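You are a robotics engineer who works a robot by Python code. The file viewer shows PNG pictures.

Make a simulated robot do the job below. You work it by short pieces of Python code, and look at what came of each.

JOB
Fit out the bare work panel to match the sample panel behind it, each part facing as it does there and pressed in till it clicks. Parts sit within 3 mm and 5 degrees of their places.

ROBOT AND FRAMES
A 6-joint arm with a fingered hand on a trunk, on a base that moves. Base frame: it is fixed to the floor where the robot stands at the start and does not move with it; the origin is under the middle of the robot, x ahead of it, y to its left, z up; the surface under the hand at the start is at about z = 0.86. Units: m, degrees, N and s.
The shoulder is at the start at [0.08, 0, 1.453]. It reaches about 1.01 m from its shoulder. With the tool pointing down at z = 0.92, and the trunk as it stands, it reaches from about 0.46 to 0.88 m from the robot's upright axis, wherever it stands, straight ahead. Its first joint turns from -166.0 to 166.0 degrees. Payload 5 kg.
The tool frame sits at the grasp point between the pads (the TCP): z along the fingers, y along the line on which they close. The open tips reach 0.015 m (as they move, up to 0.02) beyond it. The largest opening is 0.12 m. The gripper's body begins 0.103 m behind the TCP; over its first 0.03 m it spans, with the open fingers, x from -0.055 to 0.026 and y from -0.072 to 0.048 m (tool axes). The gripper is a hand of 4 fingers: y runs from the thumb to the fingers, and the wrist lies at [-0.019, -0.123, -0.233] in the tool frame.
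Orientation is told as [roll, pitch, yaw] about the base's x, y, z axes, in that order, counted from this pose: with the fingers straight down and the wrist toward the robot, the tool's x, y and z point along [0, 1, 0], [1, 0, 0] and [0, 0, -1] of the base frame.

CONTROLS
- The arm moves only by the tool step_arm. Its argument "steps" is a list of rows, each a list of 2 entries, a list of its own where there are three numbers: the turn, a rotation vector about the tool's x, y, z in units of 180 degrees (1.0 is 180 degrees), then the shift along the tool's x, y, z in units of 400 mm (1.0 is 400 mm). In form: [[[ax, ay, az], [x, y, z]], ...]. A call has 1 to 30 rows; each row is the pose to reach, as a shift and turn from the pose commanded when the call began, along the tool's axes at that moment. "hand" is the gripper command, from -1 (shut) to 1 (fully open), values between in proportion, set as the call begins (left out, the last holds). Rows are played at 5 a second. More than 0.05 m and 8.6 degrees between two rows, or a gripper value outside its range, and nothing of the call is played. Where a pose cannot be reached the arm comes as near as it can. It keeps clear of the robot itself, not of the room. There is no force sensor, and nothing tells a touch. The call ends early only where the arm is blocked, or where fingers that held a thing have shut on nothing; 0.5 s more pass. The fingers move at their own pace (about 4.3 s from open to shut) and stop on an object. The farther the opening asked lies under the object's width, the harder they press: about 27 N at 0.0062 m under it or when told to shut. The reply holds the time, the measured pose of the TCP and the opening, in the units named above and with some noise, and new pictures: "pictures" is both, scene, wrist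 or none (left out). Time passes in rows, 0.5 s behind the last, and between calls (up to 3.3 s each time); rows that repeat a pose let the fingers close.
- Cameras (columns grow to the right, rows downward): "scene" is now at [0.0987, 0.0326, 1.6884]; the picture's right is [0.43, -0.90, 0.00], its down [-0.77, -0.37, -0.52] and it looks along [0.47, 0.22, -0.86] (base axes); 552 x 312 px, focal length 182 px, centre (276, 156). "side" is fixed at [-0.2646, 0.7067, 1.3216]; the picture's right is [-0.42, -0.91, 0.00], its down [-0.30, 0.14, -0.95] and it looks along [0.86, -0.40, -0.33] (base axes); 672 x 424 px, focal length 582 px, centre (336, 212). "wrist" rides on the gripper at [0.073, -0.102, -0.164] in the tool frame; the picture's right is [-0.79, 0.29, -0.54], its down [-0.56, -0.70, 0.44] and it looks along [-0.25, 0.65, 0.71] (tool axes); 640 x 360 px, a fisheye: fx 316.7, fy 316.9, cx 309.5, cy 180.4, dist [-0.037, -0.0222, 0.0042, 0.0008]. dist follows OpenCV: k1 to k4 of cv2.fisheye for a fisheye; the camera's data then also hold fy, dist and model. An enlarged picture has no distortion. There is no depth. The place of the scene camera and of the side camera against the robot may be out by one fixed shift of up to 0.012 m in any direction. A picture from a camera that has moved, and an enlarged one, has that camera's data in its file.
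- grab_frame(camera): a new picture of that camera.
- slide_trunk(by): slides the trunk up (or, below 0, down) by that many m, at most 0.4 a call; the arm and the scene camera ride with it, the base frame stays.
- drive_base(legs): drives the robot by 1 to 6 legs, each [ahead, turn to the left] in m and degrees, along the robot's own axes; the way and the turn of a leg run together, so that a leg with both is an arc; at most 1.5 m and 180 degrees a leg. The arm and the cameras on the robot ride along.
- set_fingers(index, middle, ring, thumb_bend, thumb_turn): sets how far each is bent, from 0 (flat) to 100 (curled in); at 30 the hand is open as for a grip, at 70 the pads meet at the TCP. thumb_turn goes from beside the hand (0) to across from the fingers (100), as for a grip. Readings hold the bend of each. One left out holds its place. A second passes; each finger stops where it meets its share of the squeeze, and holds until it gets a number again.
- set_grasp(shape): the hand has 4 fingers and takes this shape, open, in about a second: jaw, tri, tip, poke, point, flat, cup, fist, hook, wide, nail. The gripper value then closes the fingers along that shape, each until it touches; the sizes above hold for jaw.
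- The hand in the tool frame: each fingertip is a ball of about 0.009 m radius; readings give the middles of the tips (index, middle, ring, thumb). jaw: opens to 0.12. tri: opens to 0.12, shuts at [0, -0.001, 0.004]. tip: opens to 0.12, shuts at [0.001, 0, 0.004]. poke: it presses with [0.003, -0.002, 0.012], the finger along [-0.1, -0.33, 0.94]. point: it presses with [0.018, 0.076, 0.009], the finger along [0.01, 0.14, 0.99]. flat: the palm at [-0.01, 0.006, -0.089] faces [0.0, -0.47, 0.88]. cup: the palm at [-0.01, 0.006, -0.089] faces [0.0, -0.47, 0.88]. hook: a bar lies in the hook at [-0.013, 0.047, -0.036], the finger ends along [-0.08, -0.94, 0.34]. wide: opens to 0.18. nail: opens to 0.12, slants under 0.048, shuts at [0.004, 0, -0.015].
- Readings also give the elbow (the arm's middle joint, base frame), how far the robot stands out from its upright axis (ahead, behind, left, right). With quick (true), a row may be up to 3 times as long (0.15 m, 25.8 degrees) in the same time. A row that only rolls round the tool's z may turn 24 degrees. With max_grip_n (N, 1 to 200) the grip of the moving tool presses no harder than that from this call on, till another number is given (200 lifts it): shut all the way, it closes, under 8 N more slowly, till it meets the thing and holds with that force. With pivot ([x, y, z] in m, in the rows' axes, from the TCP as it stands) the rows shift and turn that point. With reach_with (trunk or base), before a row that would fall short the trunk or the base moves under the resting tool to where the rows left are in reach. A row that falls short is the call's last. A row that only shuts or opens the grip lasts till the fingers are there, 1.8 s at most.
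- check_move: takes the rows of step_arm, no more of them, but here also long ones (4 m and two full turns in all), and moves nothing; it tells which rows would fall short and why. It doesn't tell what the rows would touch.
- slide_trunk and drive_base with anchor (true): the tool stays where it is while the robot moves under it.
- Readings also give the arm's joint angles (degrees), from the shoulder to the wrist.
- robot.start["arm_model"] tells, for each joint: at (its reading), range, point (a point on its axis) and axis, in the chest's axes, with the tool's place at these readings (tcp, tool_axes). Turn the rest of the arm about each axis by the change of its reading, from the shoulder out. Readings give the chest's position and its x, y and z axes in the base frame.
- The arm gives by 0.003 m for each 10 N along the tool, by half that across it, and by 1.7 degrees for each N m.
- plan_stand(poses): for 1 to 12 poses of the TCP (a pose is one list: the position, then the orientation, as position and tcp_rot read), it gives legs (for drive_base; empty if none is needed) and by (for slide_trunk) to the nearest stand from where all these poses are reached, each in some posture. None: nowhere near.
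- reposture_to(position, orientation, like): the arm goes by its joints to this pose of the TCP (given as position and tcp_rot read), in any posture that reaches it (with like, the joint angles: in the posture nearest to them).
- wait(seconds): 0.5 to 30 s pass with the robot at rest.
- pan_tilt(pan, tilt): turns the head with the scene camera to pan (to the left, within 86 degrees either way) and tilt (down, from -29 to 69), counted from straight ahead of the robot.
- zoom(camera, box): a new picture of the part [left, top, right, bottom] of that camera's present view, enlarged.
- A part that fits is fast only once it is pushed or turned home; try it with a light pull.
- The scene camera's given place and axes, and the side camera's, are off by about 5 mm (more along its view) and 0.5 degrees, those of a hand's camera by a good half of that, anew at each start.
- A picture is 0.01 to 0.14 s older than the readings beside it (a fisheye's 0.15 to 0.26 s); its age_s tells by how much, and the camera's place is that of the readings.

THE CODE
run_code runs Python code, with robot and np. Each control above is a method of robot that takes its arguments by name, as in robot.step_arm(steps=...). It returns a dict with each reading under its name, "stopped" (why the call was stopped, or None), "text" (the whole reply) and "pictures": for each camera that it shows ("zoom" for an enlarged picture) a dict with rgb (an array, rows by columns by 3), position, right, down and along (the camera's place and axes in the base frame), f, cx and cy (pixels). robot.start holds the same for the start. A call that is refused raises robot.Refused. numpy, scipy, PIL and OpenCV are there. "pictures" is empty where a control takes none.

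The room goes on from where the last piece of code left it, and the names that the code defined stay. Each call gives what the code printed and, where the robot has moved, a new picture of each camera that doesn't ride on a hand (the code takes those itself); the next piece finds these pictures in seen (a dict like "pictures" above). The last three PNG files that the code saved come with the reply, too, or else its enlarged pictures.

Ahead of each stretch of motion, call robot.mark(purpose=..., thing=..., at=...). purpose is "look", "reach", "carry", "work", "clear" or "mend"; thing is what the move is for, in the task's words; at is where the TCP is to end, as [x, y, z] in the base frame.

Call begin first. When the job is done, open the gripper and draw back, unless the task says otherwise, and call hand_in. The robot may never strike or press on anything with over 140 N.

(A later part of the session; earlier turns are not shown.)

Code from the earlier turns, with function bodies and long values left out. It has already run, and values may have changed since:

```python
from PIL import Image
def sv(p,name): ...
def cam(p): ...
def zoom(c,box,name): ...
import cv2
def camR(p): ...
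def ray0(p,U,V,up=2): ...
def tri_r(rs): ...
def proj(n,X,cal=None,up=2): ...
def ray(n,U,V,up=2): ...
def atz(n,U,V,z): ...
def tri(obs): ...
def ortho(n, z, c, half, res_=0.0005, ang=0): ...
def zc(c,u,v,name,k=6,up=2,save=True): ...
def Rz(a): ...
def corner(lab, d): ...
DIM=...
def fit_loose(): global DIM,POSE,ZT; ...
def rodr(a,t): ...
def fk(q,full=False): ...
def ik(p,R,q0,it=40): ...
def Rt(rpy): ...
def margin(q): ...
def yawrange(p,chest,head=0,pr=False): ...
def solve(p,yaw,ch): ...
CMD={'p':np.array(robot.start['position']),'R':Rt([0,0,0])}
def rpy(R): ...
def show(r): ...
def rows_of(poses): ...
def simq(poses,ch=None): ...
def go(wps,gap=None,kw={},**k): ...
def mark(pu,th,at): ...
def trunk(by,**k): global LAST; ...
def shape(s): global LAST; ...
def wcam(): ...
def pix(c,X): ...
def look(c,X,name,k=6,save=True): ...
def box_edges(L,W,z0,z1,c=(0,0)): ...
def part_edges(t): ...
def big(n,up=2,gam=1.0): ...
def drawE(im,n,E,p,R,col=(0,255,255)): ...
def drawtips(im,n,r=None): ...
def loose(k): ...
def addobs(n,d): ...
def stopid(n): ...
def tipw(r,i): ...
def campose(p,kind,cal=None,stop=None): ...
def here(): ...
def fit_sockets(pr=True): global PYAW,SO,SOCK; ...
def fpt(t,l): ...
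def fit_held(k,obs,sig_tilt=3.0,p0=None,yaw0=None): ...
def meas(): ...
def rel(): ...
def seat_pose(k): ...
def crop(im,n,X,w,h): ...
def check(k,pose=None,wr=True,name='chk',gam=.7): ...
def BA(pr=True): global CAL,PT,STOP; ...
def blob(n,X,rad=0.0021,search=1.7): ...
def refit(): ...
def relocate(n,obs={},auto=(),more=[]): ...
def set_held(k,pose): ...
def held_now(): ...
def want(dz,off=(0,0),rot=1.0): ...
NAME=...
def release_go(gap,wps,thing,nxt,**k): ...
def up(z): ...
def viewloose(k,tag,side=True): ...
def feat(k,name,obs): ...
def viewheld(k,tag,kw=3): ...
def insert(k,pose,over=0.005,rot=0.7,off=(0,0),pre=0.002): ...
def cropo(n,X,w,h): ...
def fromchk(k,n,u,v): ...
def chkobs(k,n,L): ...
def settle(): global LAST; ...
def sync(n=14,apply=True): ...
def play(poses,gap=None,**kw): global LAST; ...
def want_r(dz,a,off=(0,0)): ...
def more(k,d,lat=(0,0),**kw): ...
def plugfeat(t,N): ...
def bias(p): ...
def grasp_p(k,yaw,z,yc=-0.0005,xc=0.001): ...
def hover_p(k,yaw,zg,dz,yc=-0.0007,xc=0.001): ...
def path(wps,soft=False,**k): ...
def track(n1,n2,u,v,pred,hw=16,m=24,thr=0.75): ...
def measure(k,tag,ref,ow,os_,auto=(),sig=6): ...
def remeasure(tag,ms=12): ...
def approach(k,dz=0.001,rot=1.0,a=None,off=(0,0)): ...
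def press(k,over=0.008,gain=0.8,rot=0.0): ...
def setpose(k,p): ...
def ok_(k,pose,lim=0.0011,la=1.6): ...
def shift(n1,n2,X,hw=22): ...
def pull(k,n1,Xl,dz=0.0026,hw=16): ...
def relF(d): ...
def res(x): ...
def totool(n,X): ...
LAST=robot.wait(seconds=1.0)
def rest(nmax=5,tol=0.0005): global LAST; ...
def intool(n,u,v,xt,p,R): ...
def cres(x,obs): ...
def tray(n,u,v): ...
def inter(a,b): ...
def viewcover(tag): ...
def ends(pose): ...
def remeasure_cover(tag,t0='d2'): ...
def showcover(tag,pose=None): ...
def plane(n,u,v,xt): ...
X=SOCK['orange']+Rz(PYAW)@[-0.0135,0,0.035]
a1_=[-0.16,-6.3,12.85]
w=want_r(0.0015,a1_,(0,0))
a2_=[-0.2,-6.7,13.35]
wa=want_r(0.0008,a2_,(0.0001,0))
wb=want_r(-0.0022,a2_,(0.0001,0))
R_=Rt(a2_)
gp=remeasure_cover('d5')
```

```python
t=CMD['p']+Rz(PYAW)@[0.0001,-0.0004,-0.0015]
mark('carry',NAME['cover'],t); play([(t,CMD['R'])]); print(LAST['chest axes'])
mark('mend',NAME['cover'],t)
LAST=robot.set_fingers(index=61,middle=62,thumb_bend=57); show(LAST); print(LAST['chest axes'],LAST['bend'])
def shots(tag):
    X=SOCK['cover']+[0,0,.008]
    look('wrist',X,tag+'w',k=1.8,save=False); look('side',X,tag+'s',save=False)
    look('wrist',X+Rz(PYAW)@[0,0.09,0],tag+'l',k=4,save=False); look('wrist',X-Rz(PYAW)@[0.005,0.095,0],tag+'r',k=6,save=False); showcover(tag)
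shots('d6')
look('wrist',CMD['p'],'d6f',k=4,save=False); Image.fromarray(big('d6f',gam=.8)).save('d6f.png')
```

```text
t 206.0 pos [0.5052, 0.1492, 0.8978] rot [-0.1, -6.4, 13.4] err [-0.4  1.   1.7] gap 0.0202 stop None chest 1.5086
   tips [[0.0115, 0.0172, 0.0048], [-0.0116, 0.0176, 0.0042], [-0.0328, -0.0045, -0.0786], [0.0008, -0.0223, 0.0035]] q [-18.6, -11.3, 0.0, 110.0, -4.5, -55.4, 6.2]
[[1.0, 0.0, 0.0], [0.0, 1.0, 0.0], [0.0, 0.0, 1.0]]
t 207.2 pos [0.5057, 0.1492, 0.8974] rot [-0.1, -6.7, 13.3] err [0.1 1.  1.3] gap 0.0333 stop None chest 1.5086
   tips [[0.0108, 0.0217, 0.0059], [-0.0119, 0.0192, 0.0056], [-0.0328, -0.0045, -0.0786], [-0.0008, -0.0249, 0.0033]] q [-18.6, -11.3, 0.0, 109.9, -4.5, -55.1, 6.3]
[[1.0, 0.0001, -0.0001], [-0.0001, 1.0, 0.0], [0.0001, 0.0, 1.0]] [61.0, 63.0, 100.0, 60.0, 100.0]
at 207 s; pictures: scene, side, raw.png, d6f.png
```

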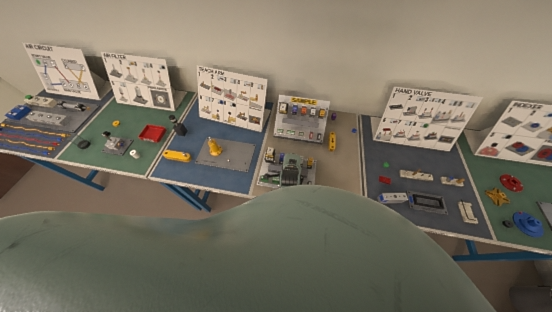

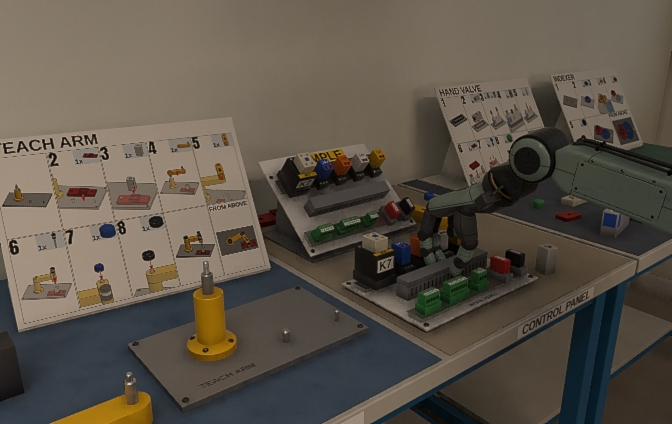

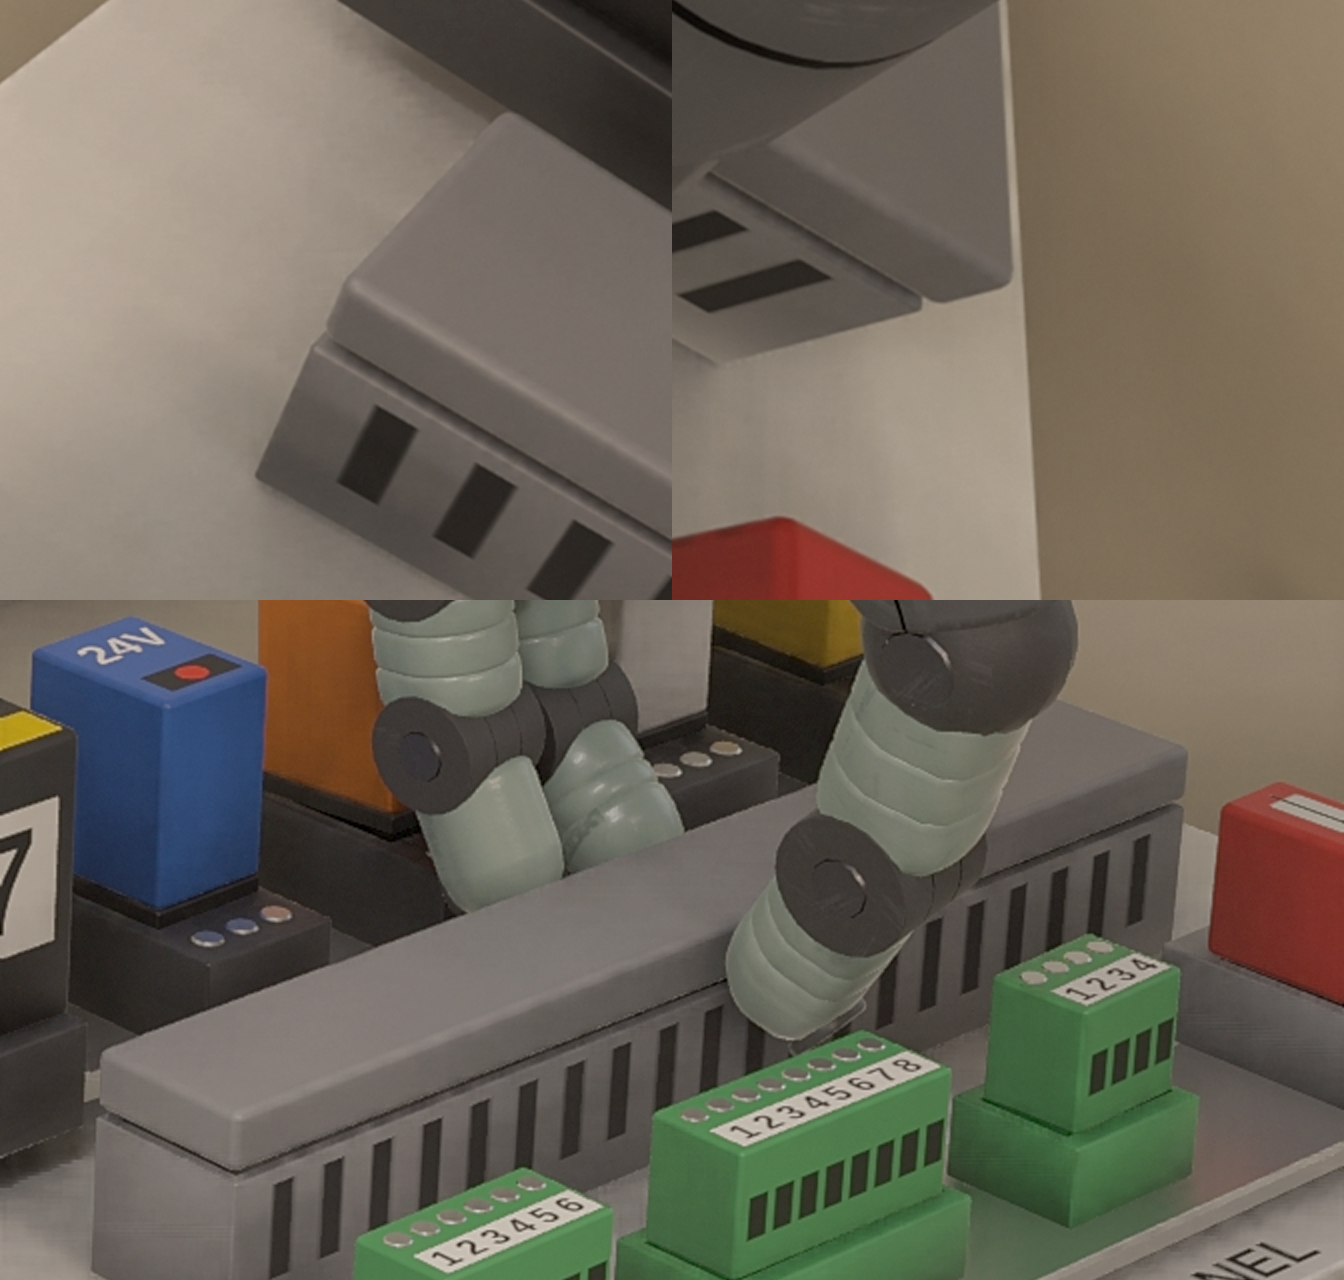

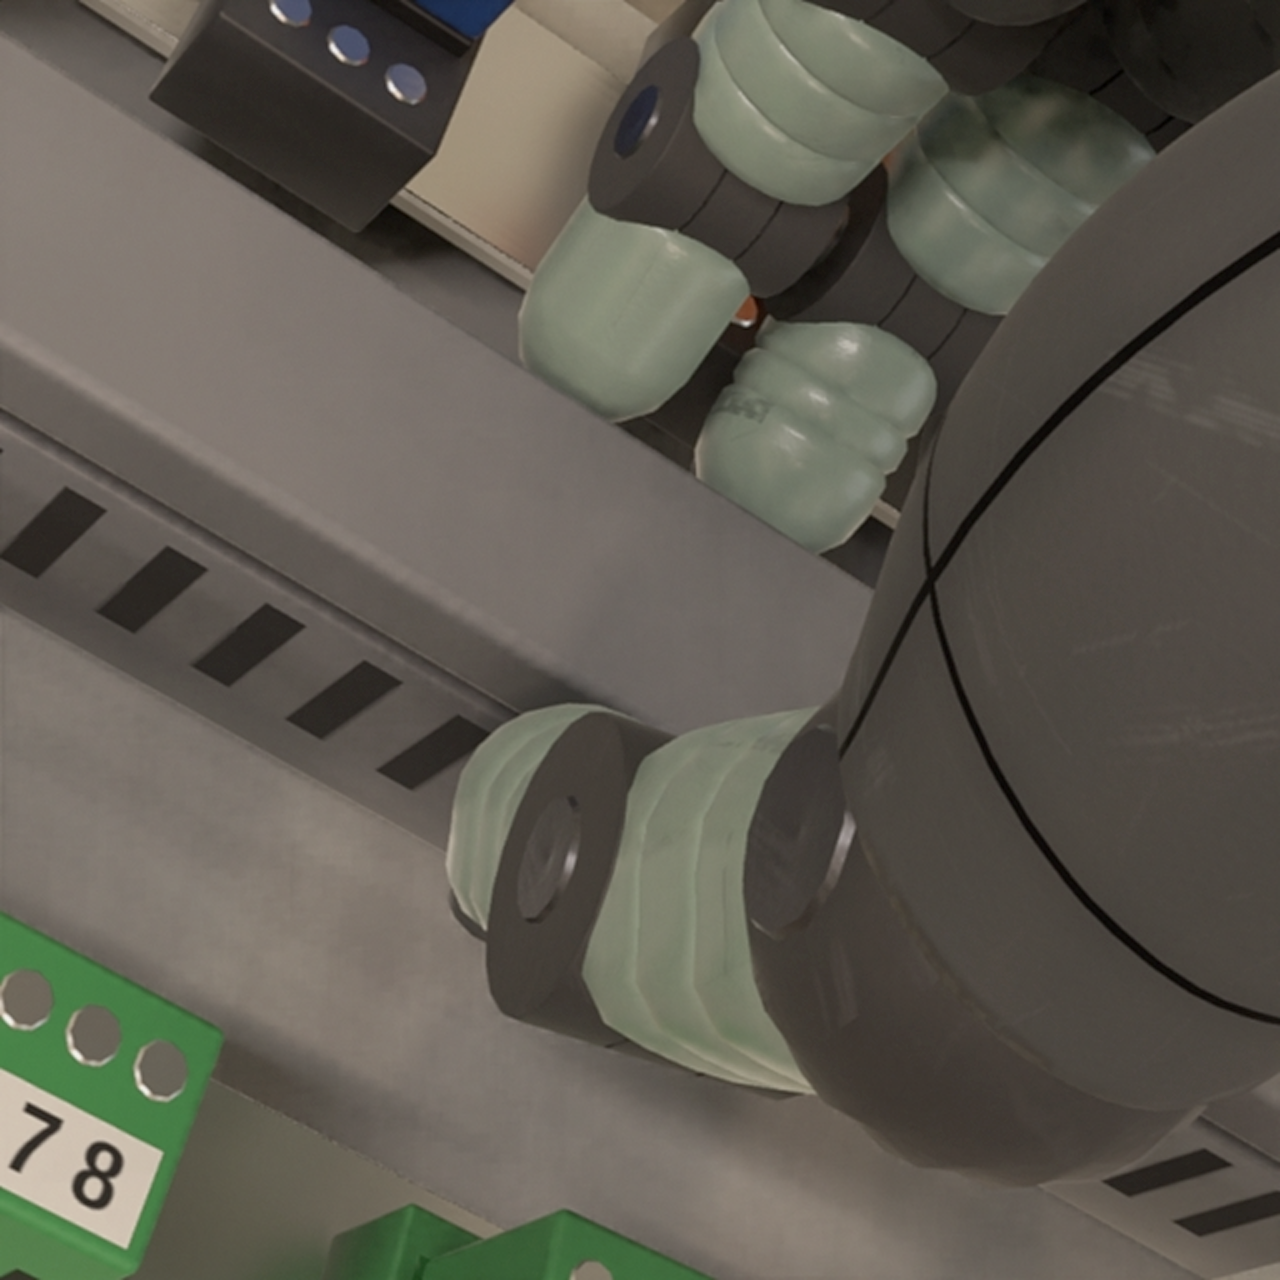

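```python
X=SOCK['orange']+Rz(PYAW)@[-0.0135,0,0.035]
look('side',X,'e1s',save=False)
a=big('e0s',gam=.6); b=big('e1s',gam=.6)
im=np.hstack([a[250:750,420:860],b[250:750,420:860]]); Image.fromarray(cv2.resize(im,None,fx=1.5,fy=1.5,interpolation=cv2.INTER_CUBIC)).save('v.png')
```

```text
at 207 s; pictures: v.png
```

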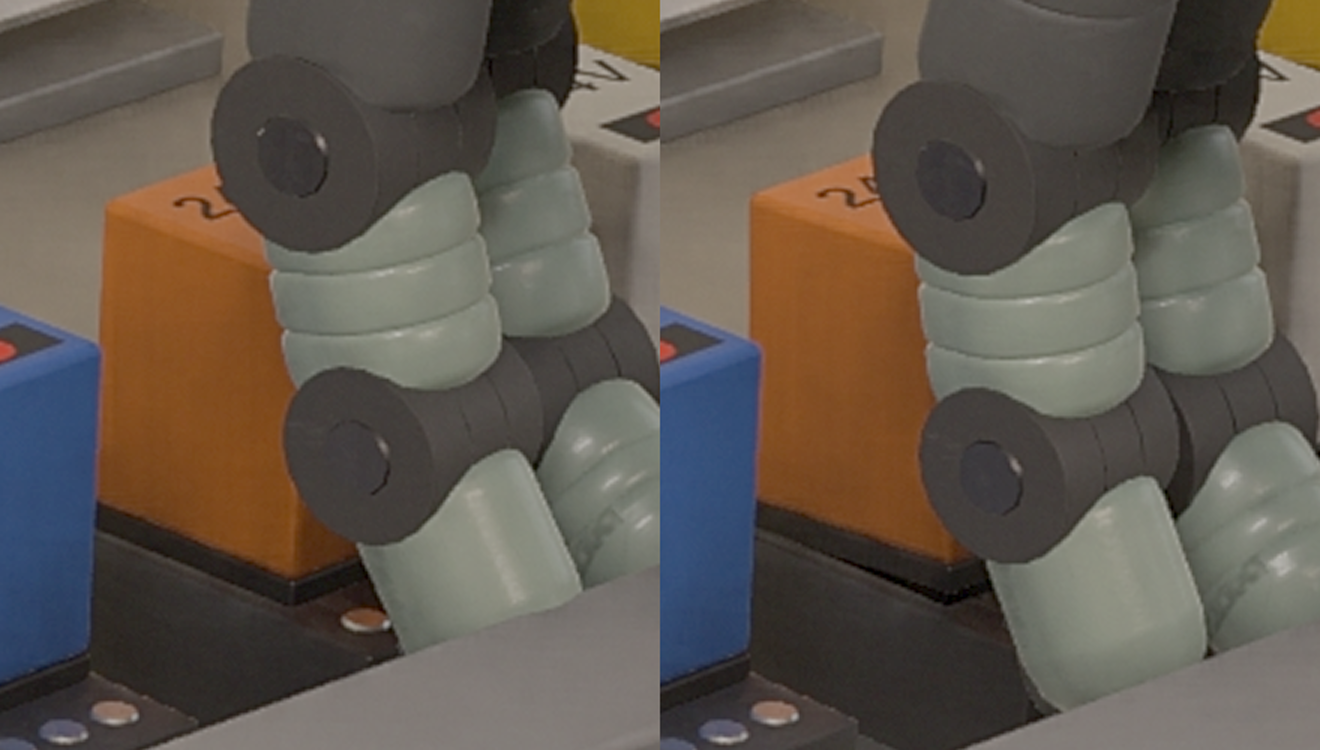

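```python
a3_=[0,-1.8,13.8]
g2=np.r_[SOCK['cover'][:2],0.8961]+Rz(PYAW)@[0.0024,-0.0235,0]
p0=CMD['p'].copy(); print(Rz(PYAW).T@(p0-SOCK['cover']))
mark('mend',NAME['cover'],g2)
go([(p0+[0,0,0.012],a2_),(np.r_[g2[:2],p0[2]+0.012]-Rz(PYAW)@[0.0008,0,0],[0,-5,13.6]),(g2,a3_)],v=0.011,w=2.5,blend=0.005,soft=True)
print(LAST['chest axes'])
shots('d7')
look('side',X,'e2s',save=False); Image.fromarray(big('e2s',gam=.6)).save('e2s.png')
look('wrist',CMD['p'],'d7f',k=3,save=False); Image.fromarray(big('d7f',gam=.8)).save('d7f.png')
```

```text
[ 0.0008 -0.0002  0.0103]
t 209.1 pos [0.5107, 0.1259, 0.8992] rot [0.0, -2.2, 14.2] err [-2.2 -0.2  3.1] gap 0.0322 stop None chest 1.5085
   tips [[0.0073, 0.022, 0.0047], [-0.0144, 0.0207, 0.0048], [-0.0328, -0.0045, -0.0786], [-0.0015, -0.0241, 0.0027]] q [-13.8, -8.6, 0.0, 109.4, 0.1, -61.7, -0.3]
[[1.0, 0.0002, 0.0006], [-0.0002, 1.0, -0.0002], [-0.0006, 0.0002, 1.0]]
at 209 s; pictures: scene, side, raw.png, e2s.png, d7f.png
```

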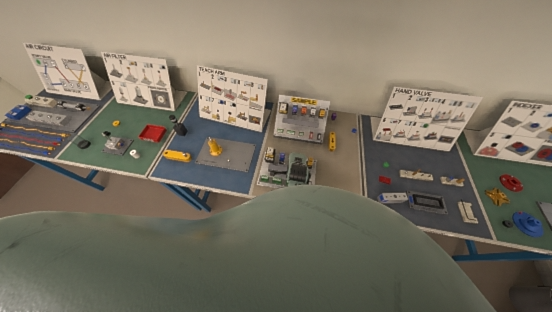

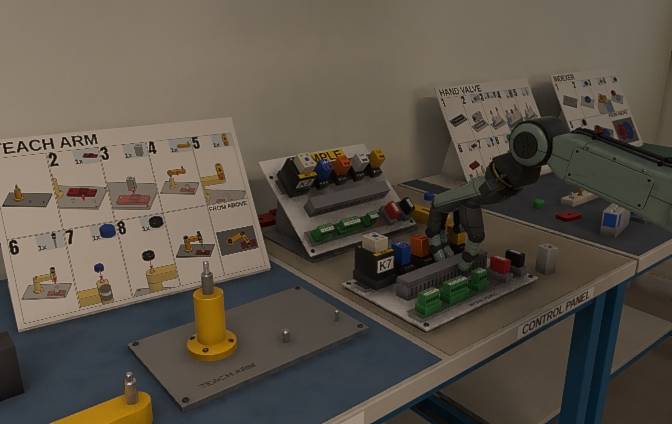

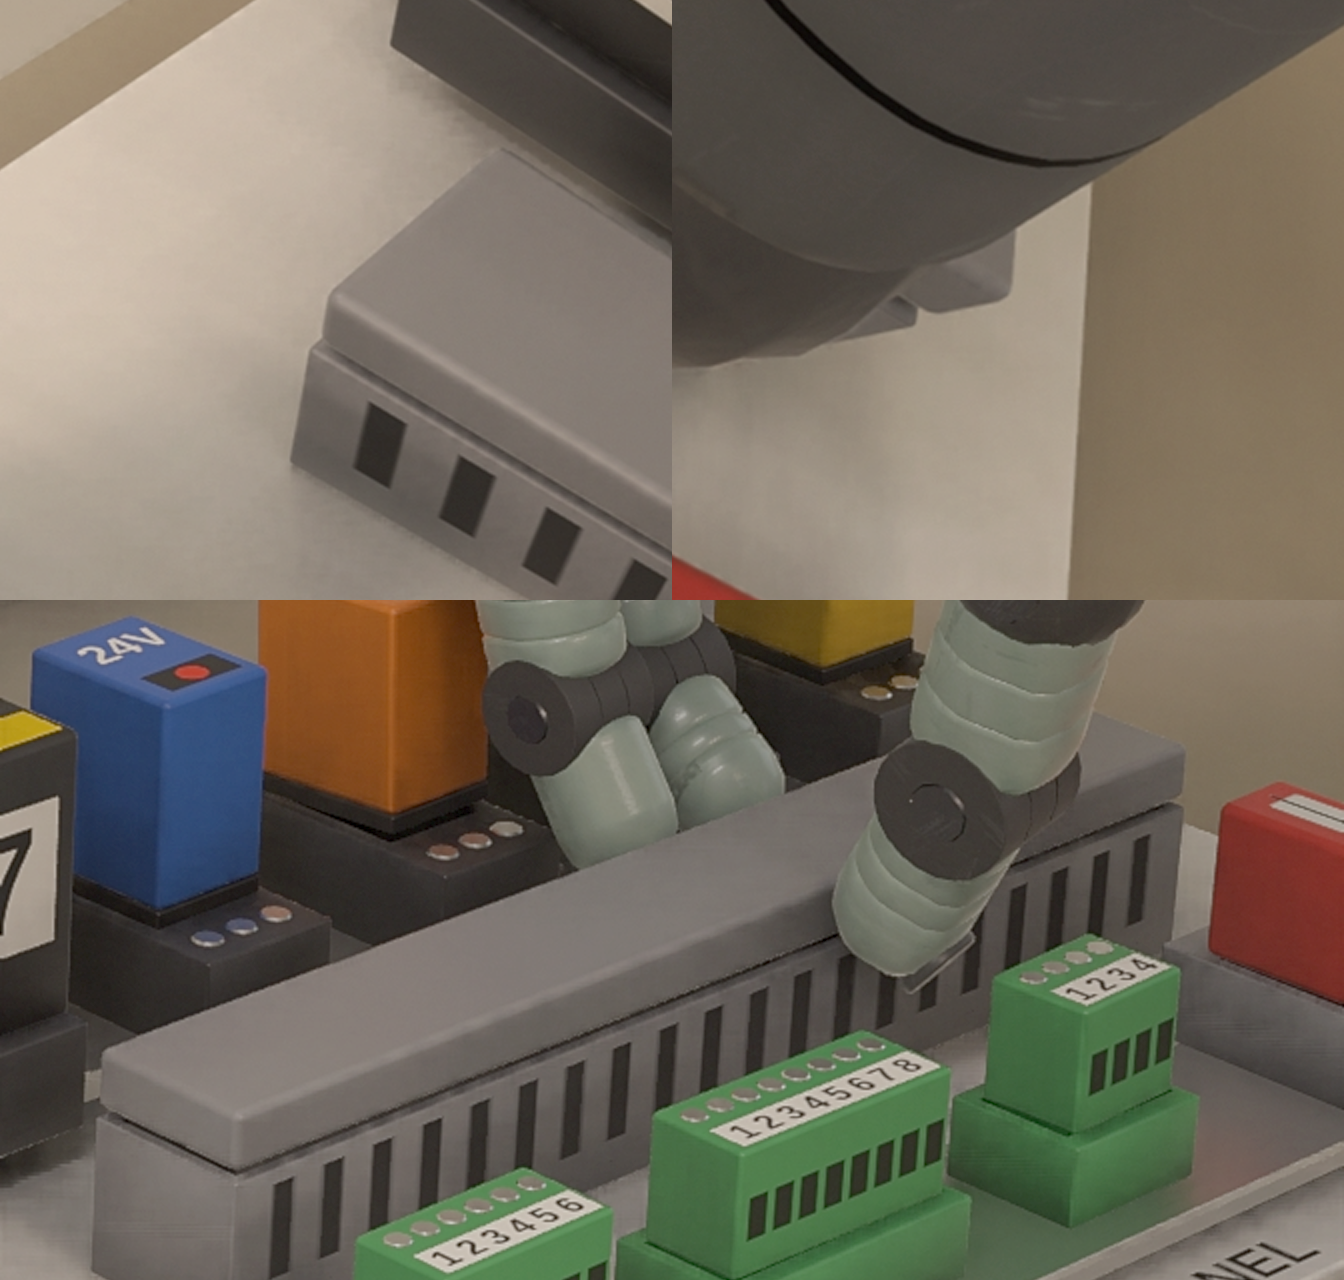

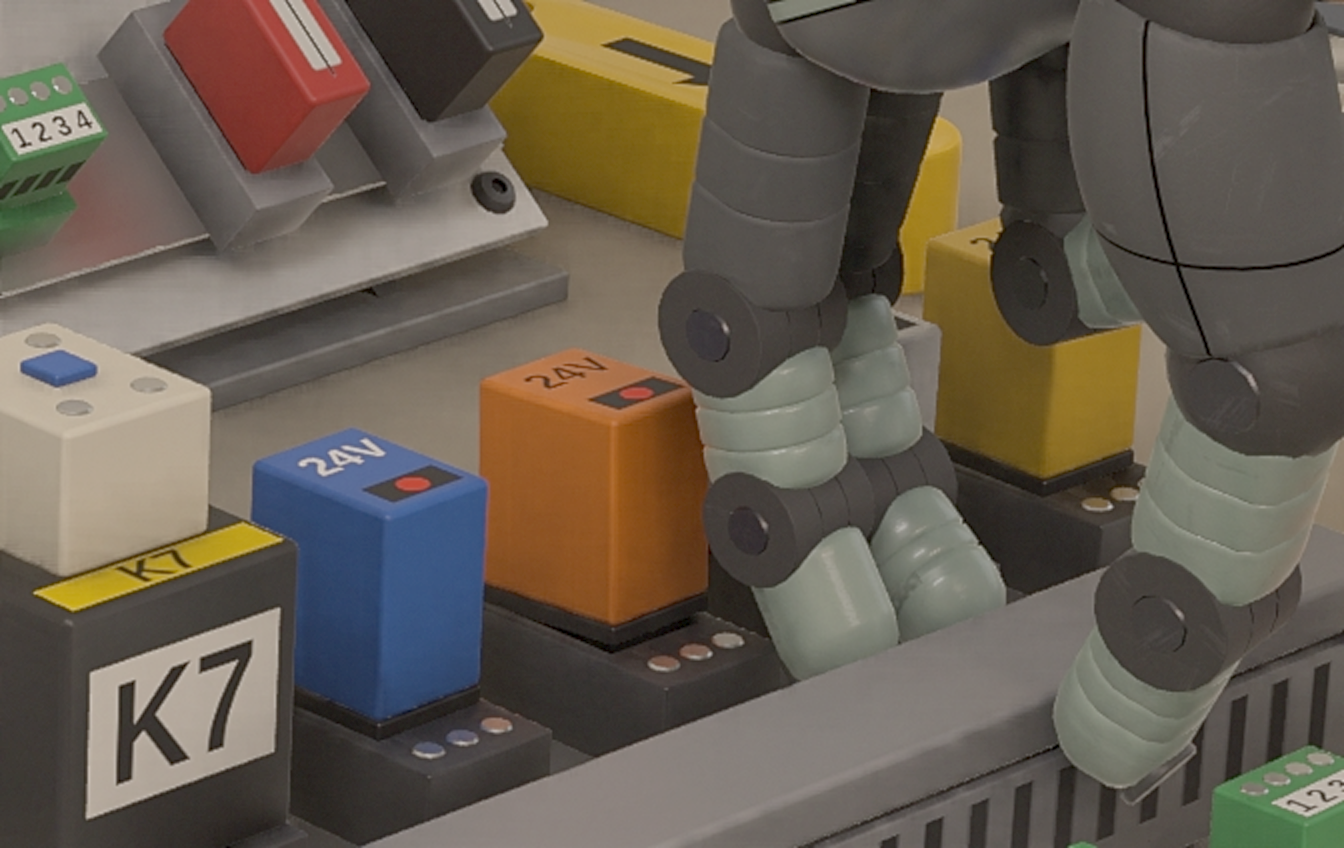

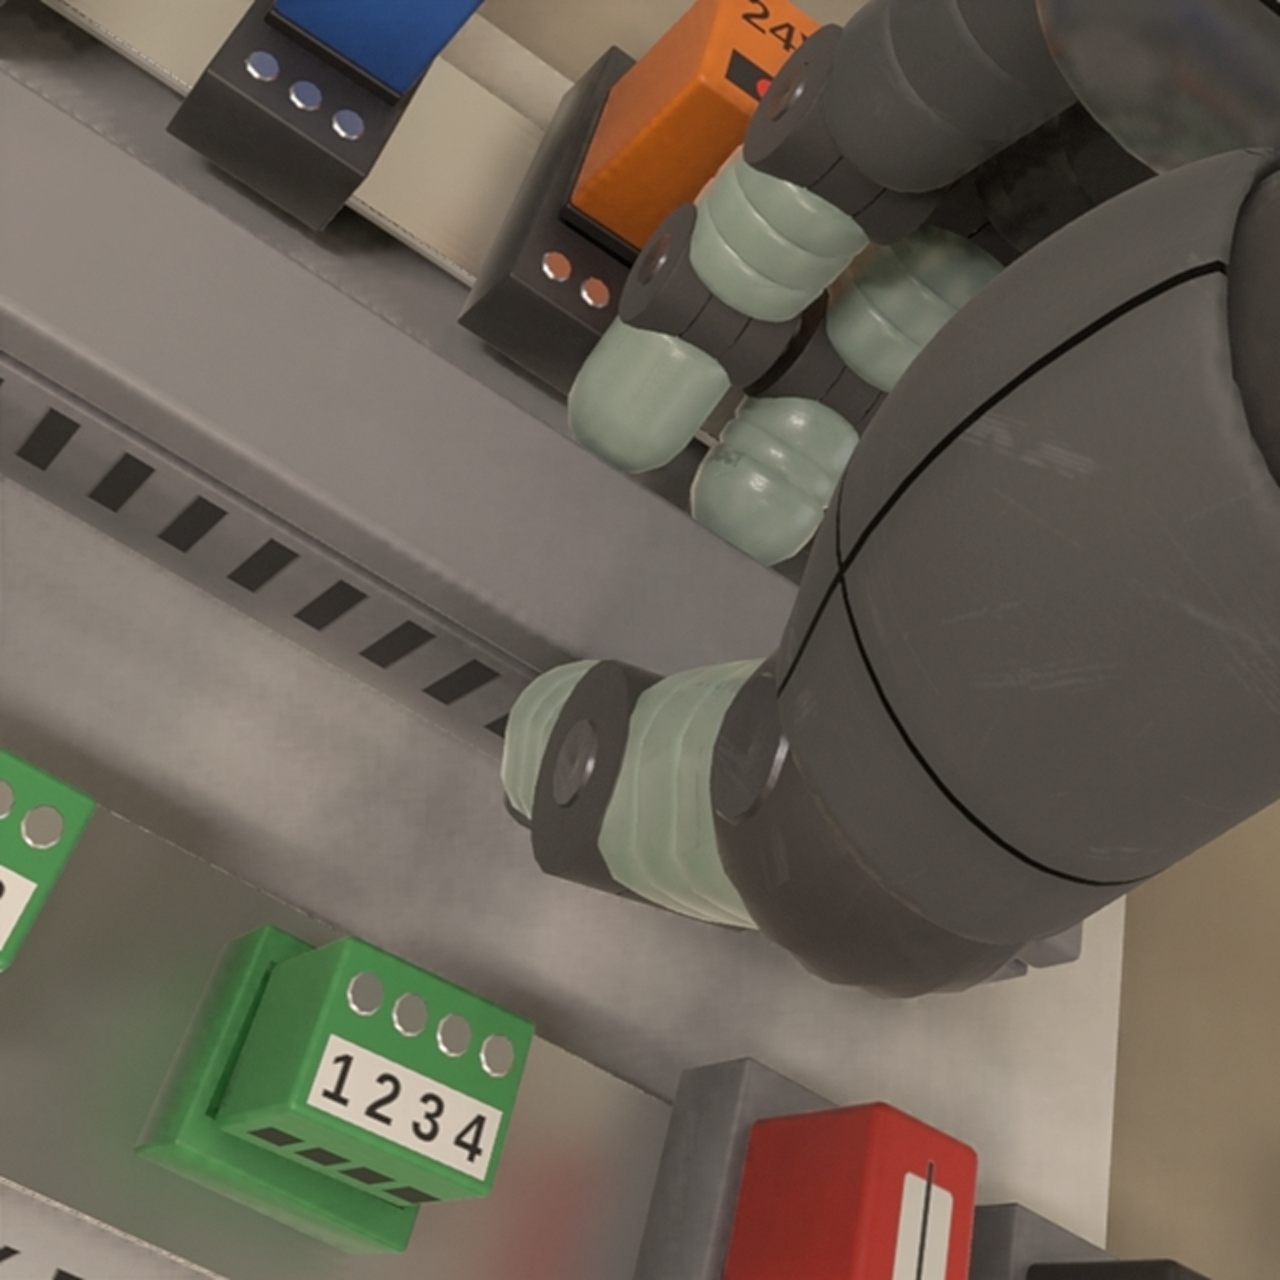

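```python
g3=g2+Rz(PYAW)@[-0.002,0.001,-0.0005]
mark('reach',NAME['cover'],g3)
play([(g3+[0,0,0.001],CMD['R']),(g3,CMD['R'])]); print(LAST['chest axes'])
if abs(LAST['chest axes'][0][2])<0.00035:
    play(here(),gap=0); print(LAST['chest axes'],LAST['shape'],LAST['bend'])
shots('d8')
look('side',X,'e3s',save=False); Image.fromarray(big('e3s',gam=.6)).save('e3s.png')
```

```text
t 210.0 pos [0.5099, 0.1265, 0.8971] rot [0.0, -2.0, 13.9] err [-0.8 -0.1  1.5] gap 0.0315 stop None chest 1.5078
   tips [[0.0073, 0.022, 0.0047], [-0.0137, 0.02, 0.0062], [-0.0328, -0.0045, -0.0786], [-0.0015, -0.0241, 0.0027]] q [-13.9, -8.8, 0.0, 109.4, 0.0, -61.5, 0.0]
[[1.0, -0.0002, -0.0001], [0.0002, 1.0, 0.0], [0.0001, 0.0, 1.0]]
t 210.7 pos [0.5102, 0.1263, 0.8969] rot [0.0, -2.0, 13.8] err [-0.5 -0.3  1.3] gap 0.0223 stop None chest 1.5078
   tips [[0.012, 0.0178, 0.0045], [-0.0124, 0.0187, 0.0039], [-0.0332, -0.0076, -0.0659], [0.0004, -0.0241, 0.0033]] q [-13.8, -8.8, 0.0, 109.4, 0.0, -61.6, 0.0]
[[1.0, -0.0001, -0.0003], [0.0001, 1.0, 0.0], [0.0003, 0.0, 1.0]] tri [63.0, 64.0, 95.0, 62.0, 100.0]
at 211 s; pictures: scene, side, raw.png, e3s.png
```

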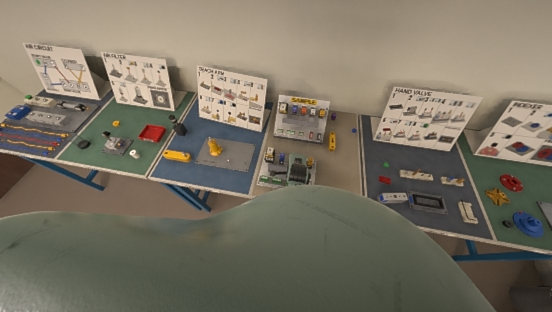

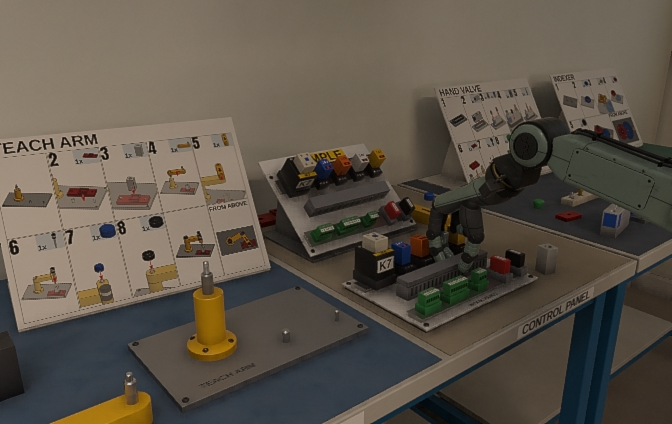

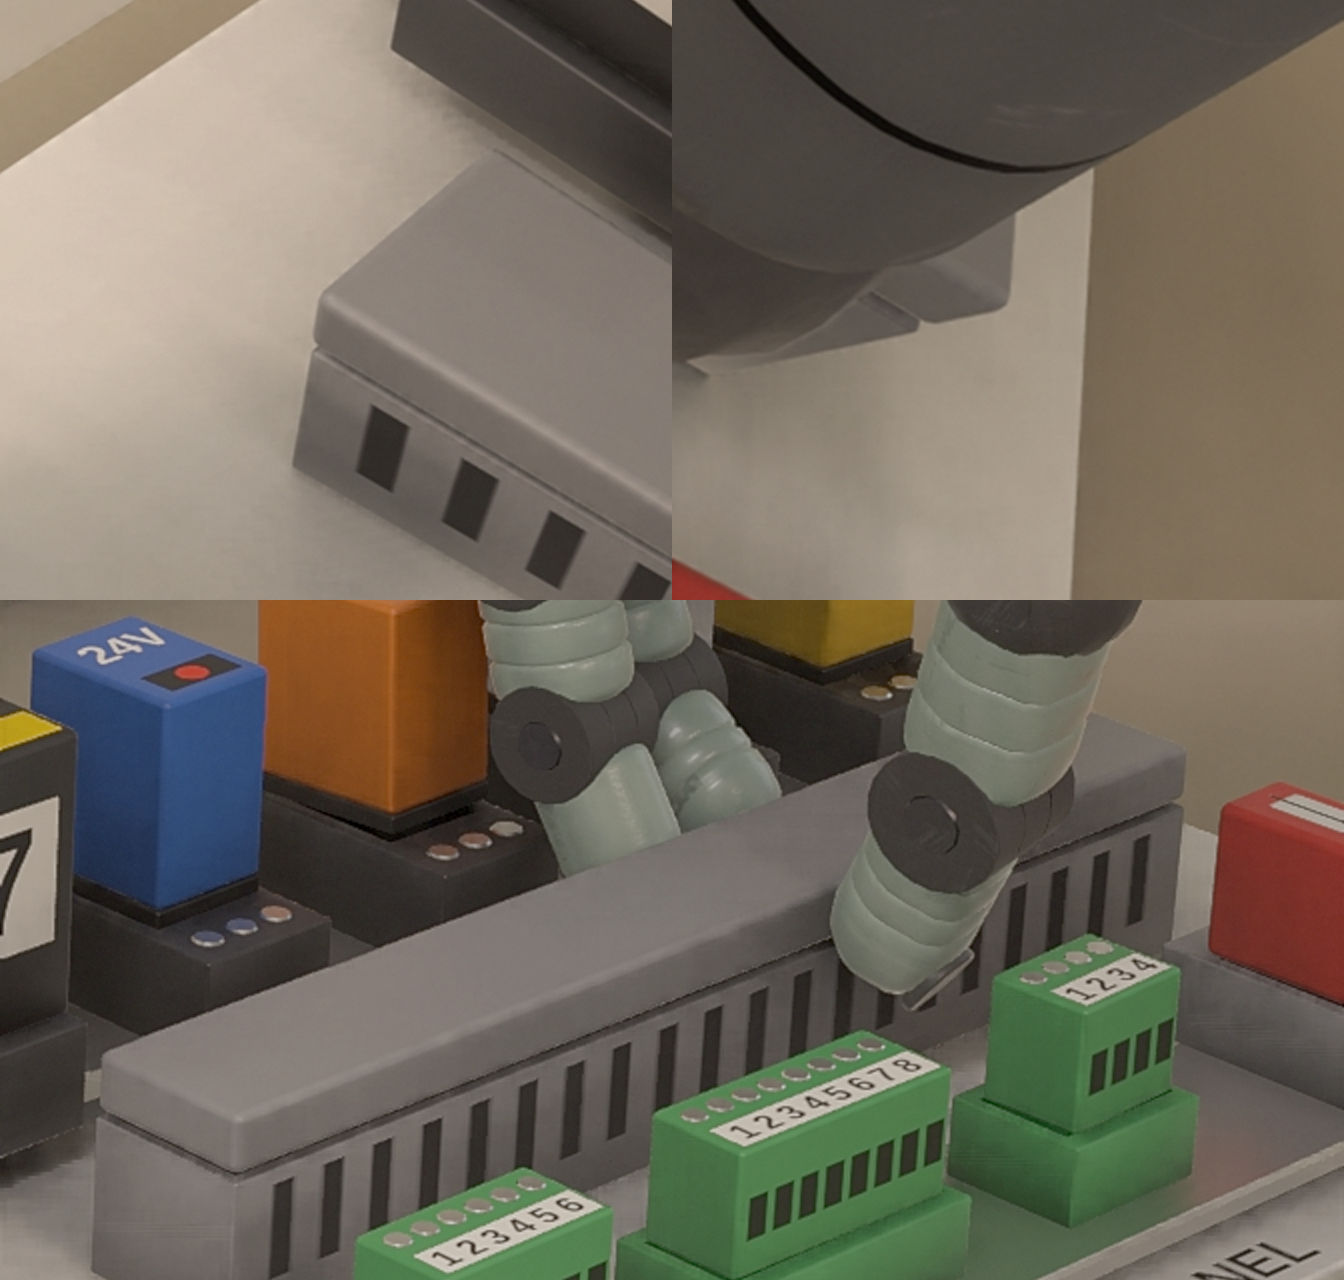

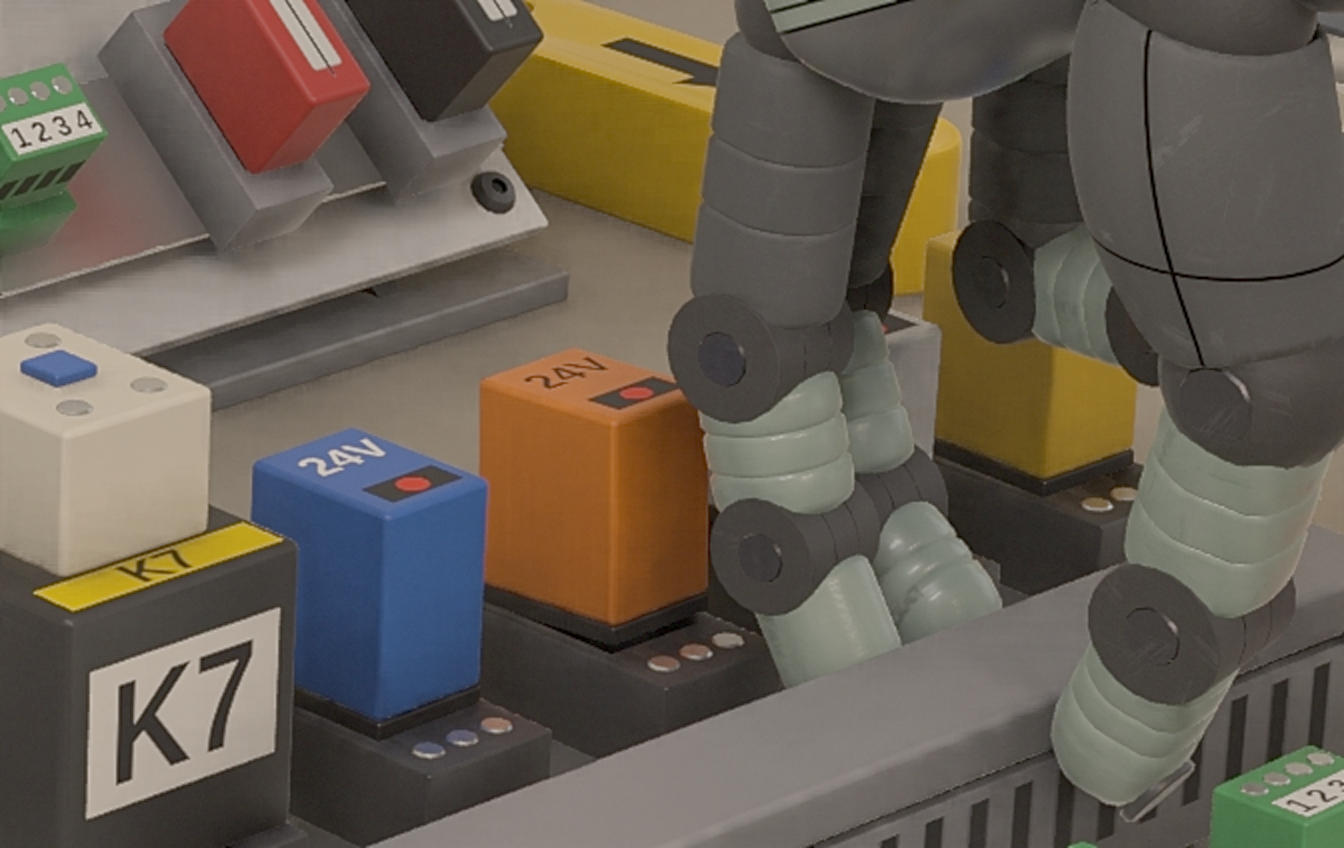

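```python
p0=CMD['p'].copy(); t=p0+[0,0,-0.0105]
mark('work',NAME['cover'],t)
play([(p0+(t-p0)*f,CMD['R']) for f in(0.05,0.15,0.35,0.57,0.8,1)]); print(LAST['chest axes'])
shots('d9')
look('side',X,'e4s',save=False); Image.fromarray(big('e4s',gam=.6)).save('e4s.png')
sp=seat_pose('cover')
for l in('tBL','tFL','tFR'): print(l,shift('d8s','d9s',sp[0]+sp[1]@corner(l,DIM['cover']),14))
```

```text
t 212.0 pos [0.5098, 0.1263, 0.8942] rot [0.0, -2.2, 13.9] err [-0.9 -0.3  9.1] gap 0.022 stop None chest 1.5101
   tips [[0.0108, 0.0184, 0.0042], [-0.0119, 0.0181, 0.0038], [-0.033, -0.005, -0.0783], [-0.001, -0.0217, 0.0034]] q [-13.8, -8.8, 0.0, 108.6, 0.1, -60.6, -0.1]
[[1.0, -0.0001, 0.0012], [0.0001, 1.0, 0.0006], [-0.0012, -0.0006, 1.0]]
  moved right 0.00 up -0.53 mm (match 0.95)
tBL (np.float64(-0.5306317937174215), 0.9504043459892273)
  moved right -0.22 up -0.82 mm (match 0.98)
tFL (np.float64(-0.8195653005330804), 0.9761909246444702)
  moved right 0.00 up -0.99 mm (match 0.98)
tFR (np.float64(-0.9878146602035884), 0.9751712679862976)
at 212 s; pictures: scene, side, raw.png, e4s.png
```

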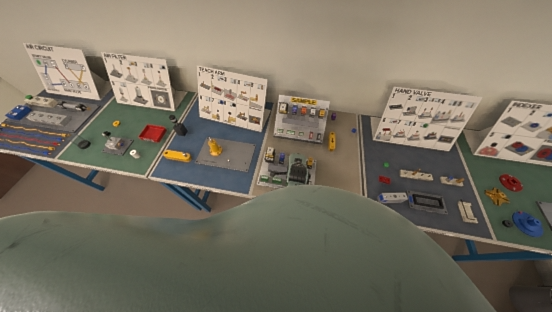

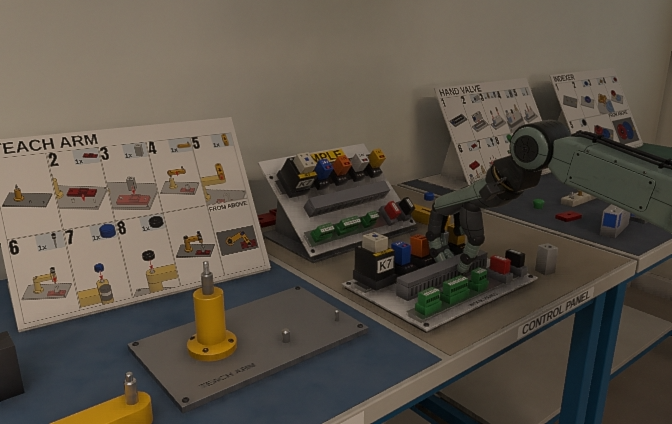

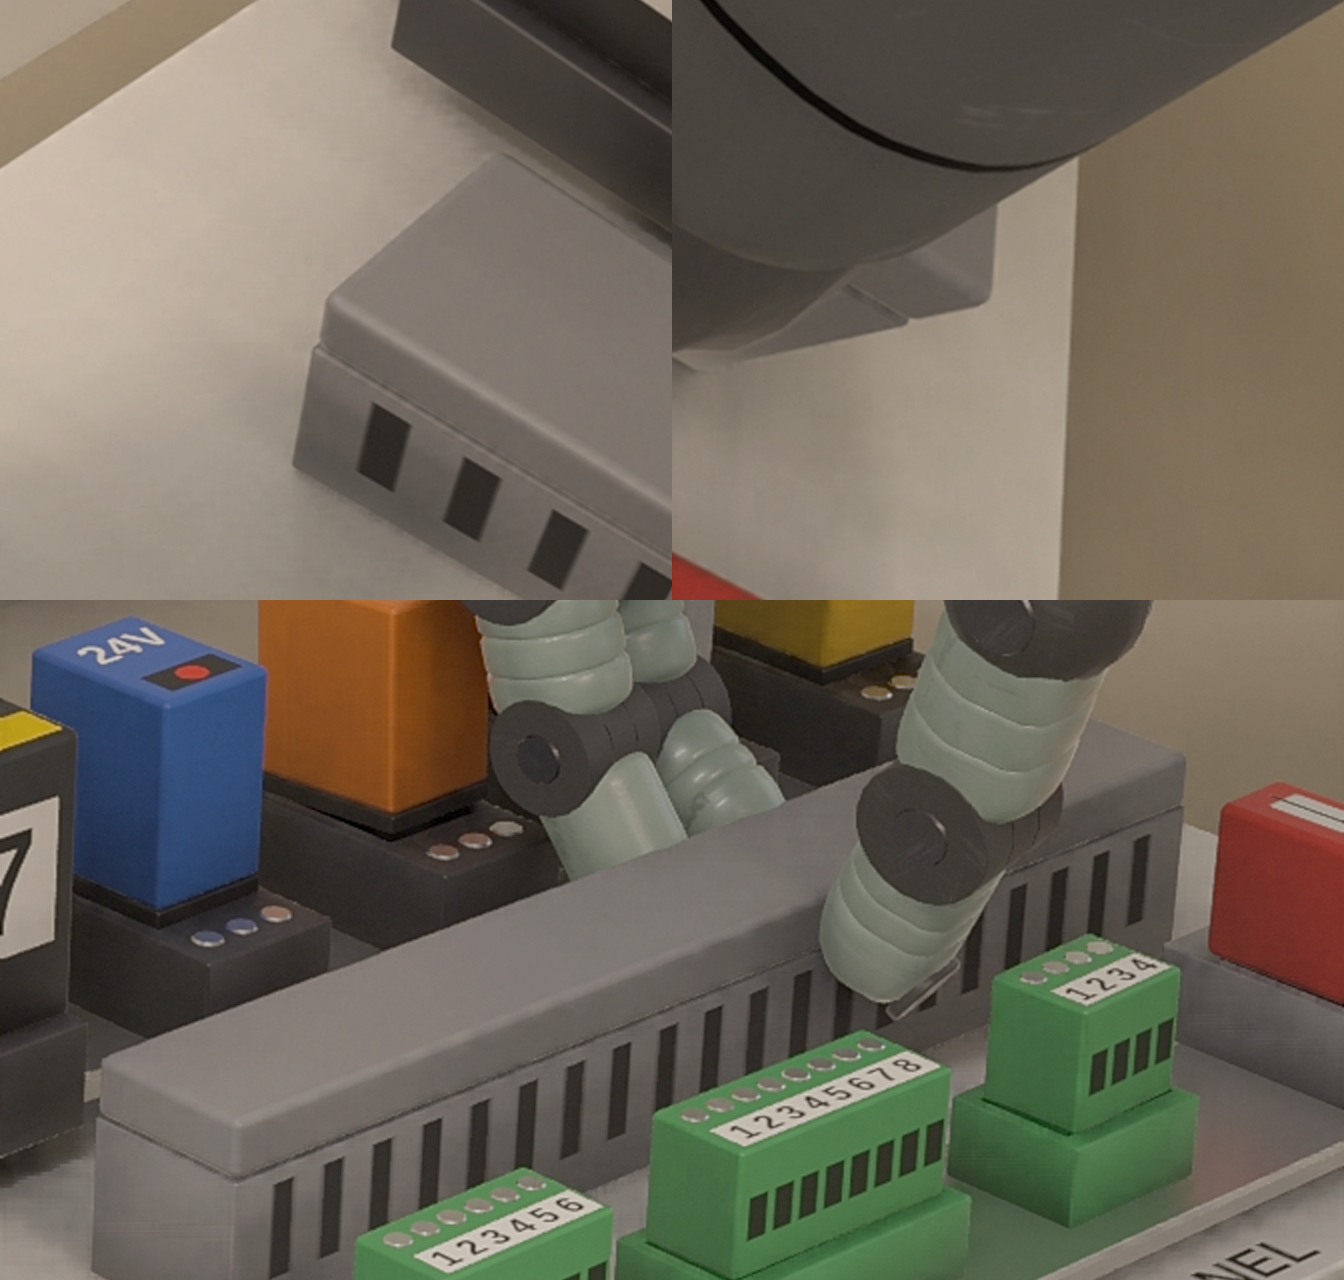

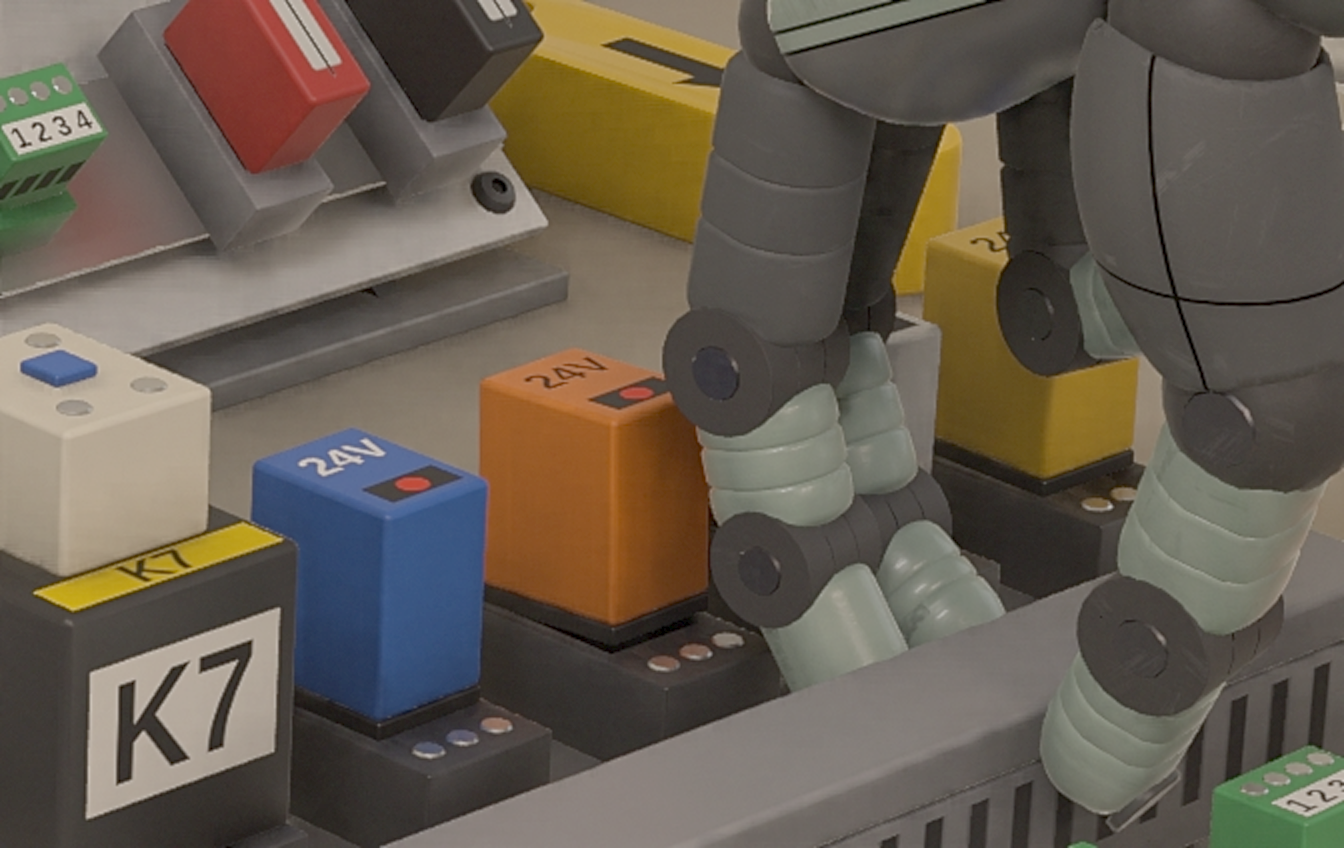

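```python
t=np.r_[CMD['p'][:2],0.8966]
mark('work',NAME['cover'],t); go([(t,rpy(CMD['R']))],v=0.005,nmin=2); print(LAST['chest axes'])
shots('da')
for l in('tBL','tFL','tFR'): print(l,shift('d9s','das',sp[0]+sp[1]@corner(l,DIM['cover']),14))
```

```text
t 213.2 pos [0.51, 0.1263, 0.8953] rot [0.0, -1.9, 13.9] err [-0.7 -0.3 -1.3] gap 0.0211 stop None chest 1.5084
   tips [[0.0108, 0.0184, 0.0042], [-0.0112, 0.0192, 0.0047], [-0.033, -0.005, -0.0783], [-0.001, -0.0217, 0.0034]] q [-13.9, -8.8, 0.0, 109.2, -0.1, -61.6, 0.0]
[[1.0, 0.0, -0.0006], [0.0, 1.0, 0.0], [0.0006, 0.0, 1.0]]
  moved right 0.00 up -0.08 mm (match 0.99)
tBL (np.float64(-0.07580454195963164), 0.9949026703834534)
  moved right 0.00 up -0.15 mm (match 0.99)
tFL (np.float64(-0.14901187282419642), 0.98926842212677)
  moved right 0.00 up 0.16 mm (match 0.99)
tFR (np.float64(0.16463577670059806), 0.9897280335426331)
at 213 s; pictures: scene, side, raw.png
```

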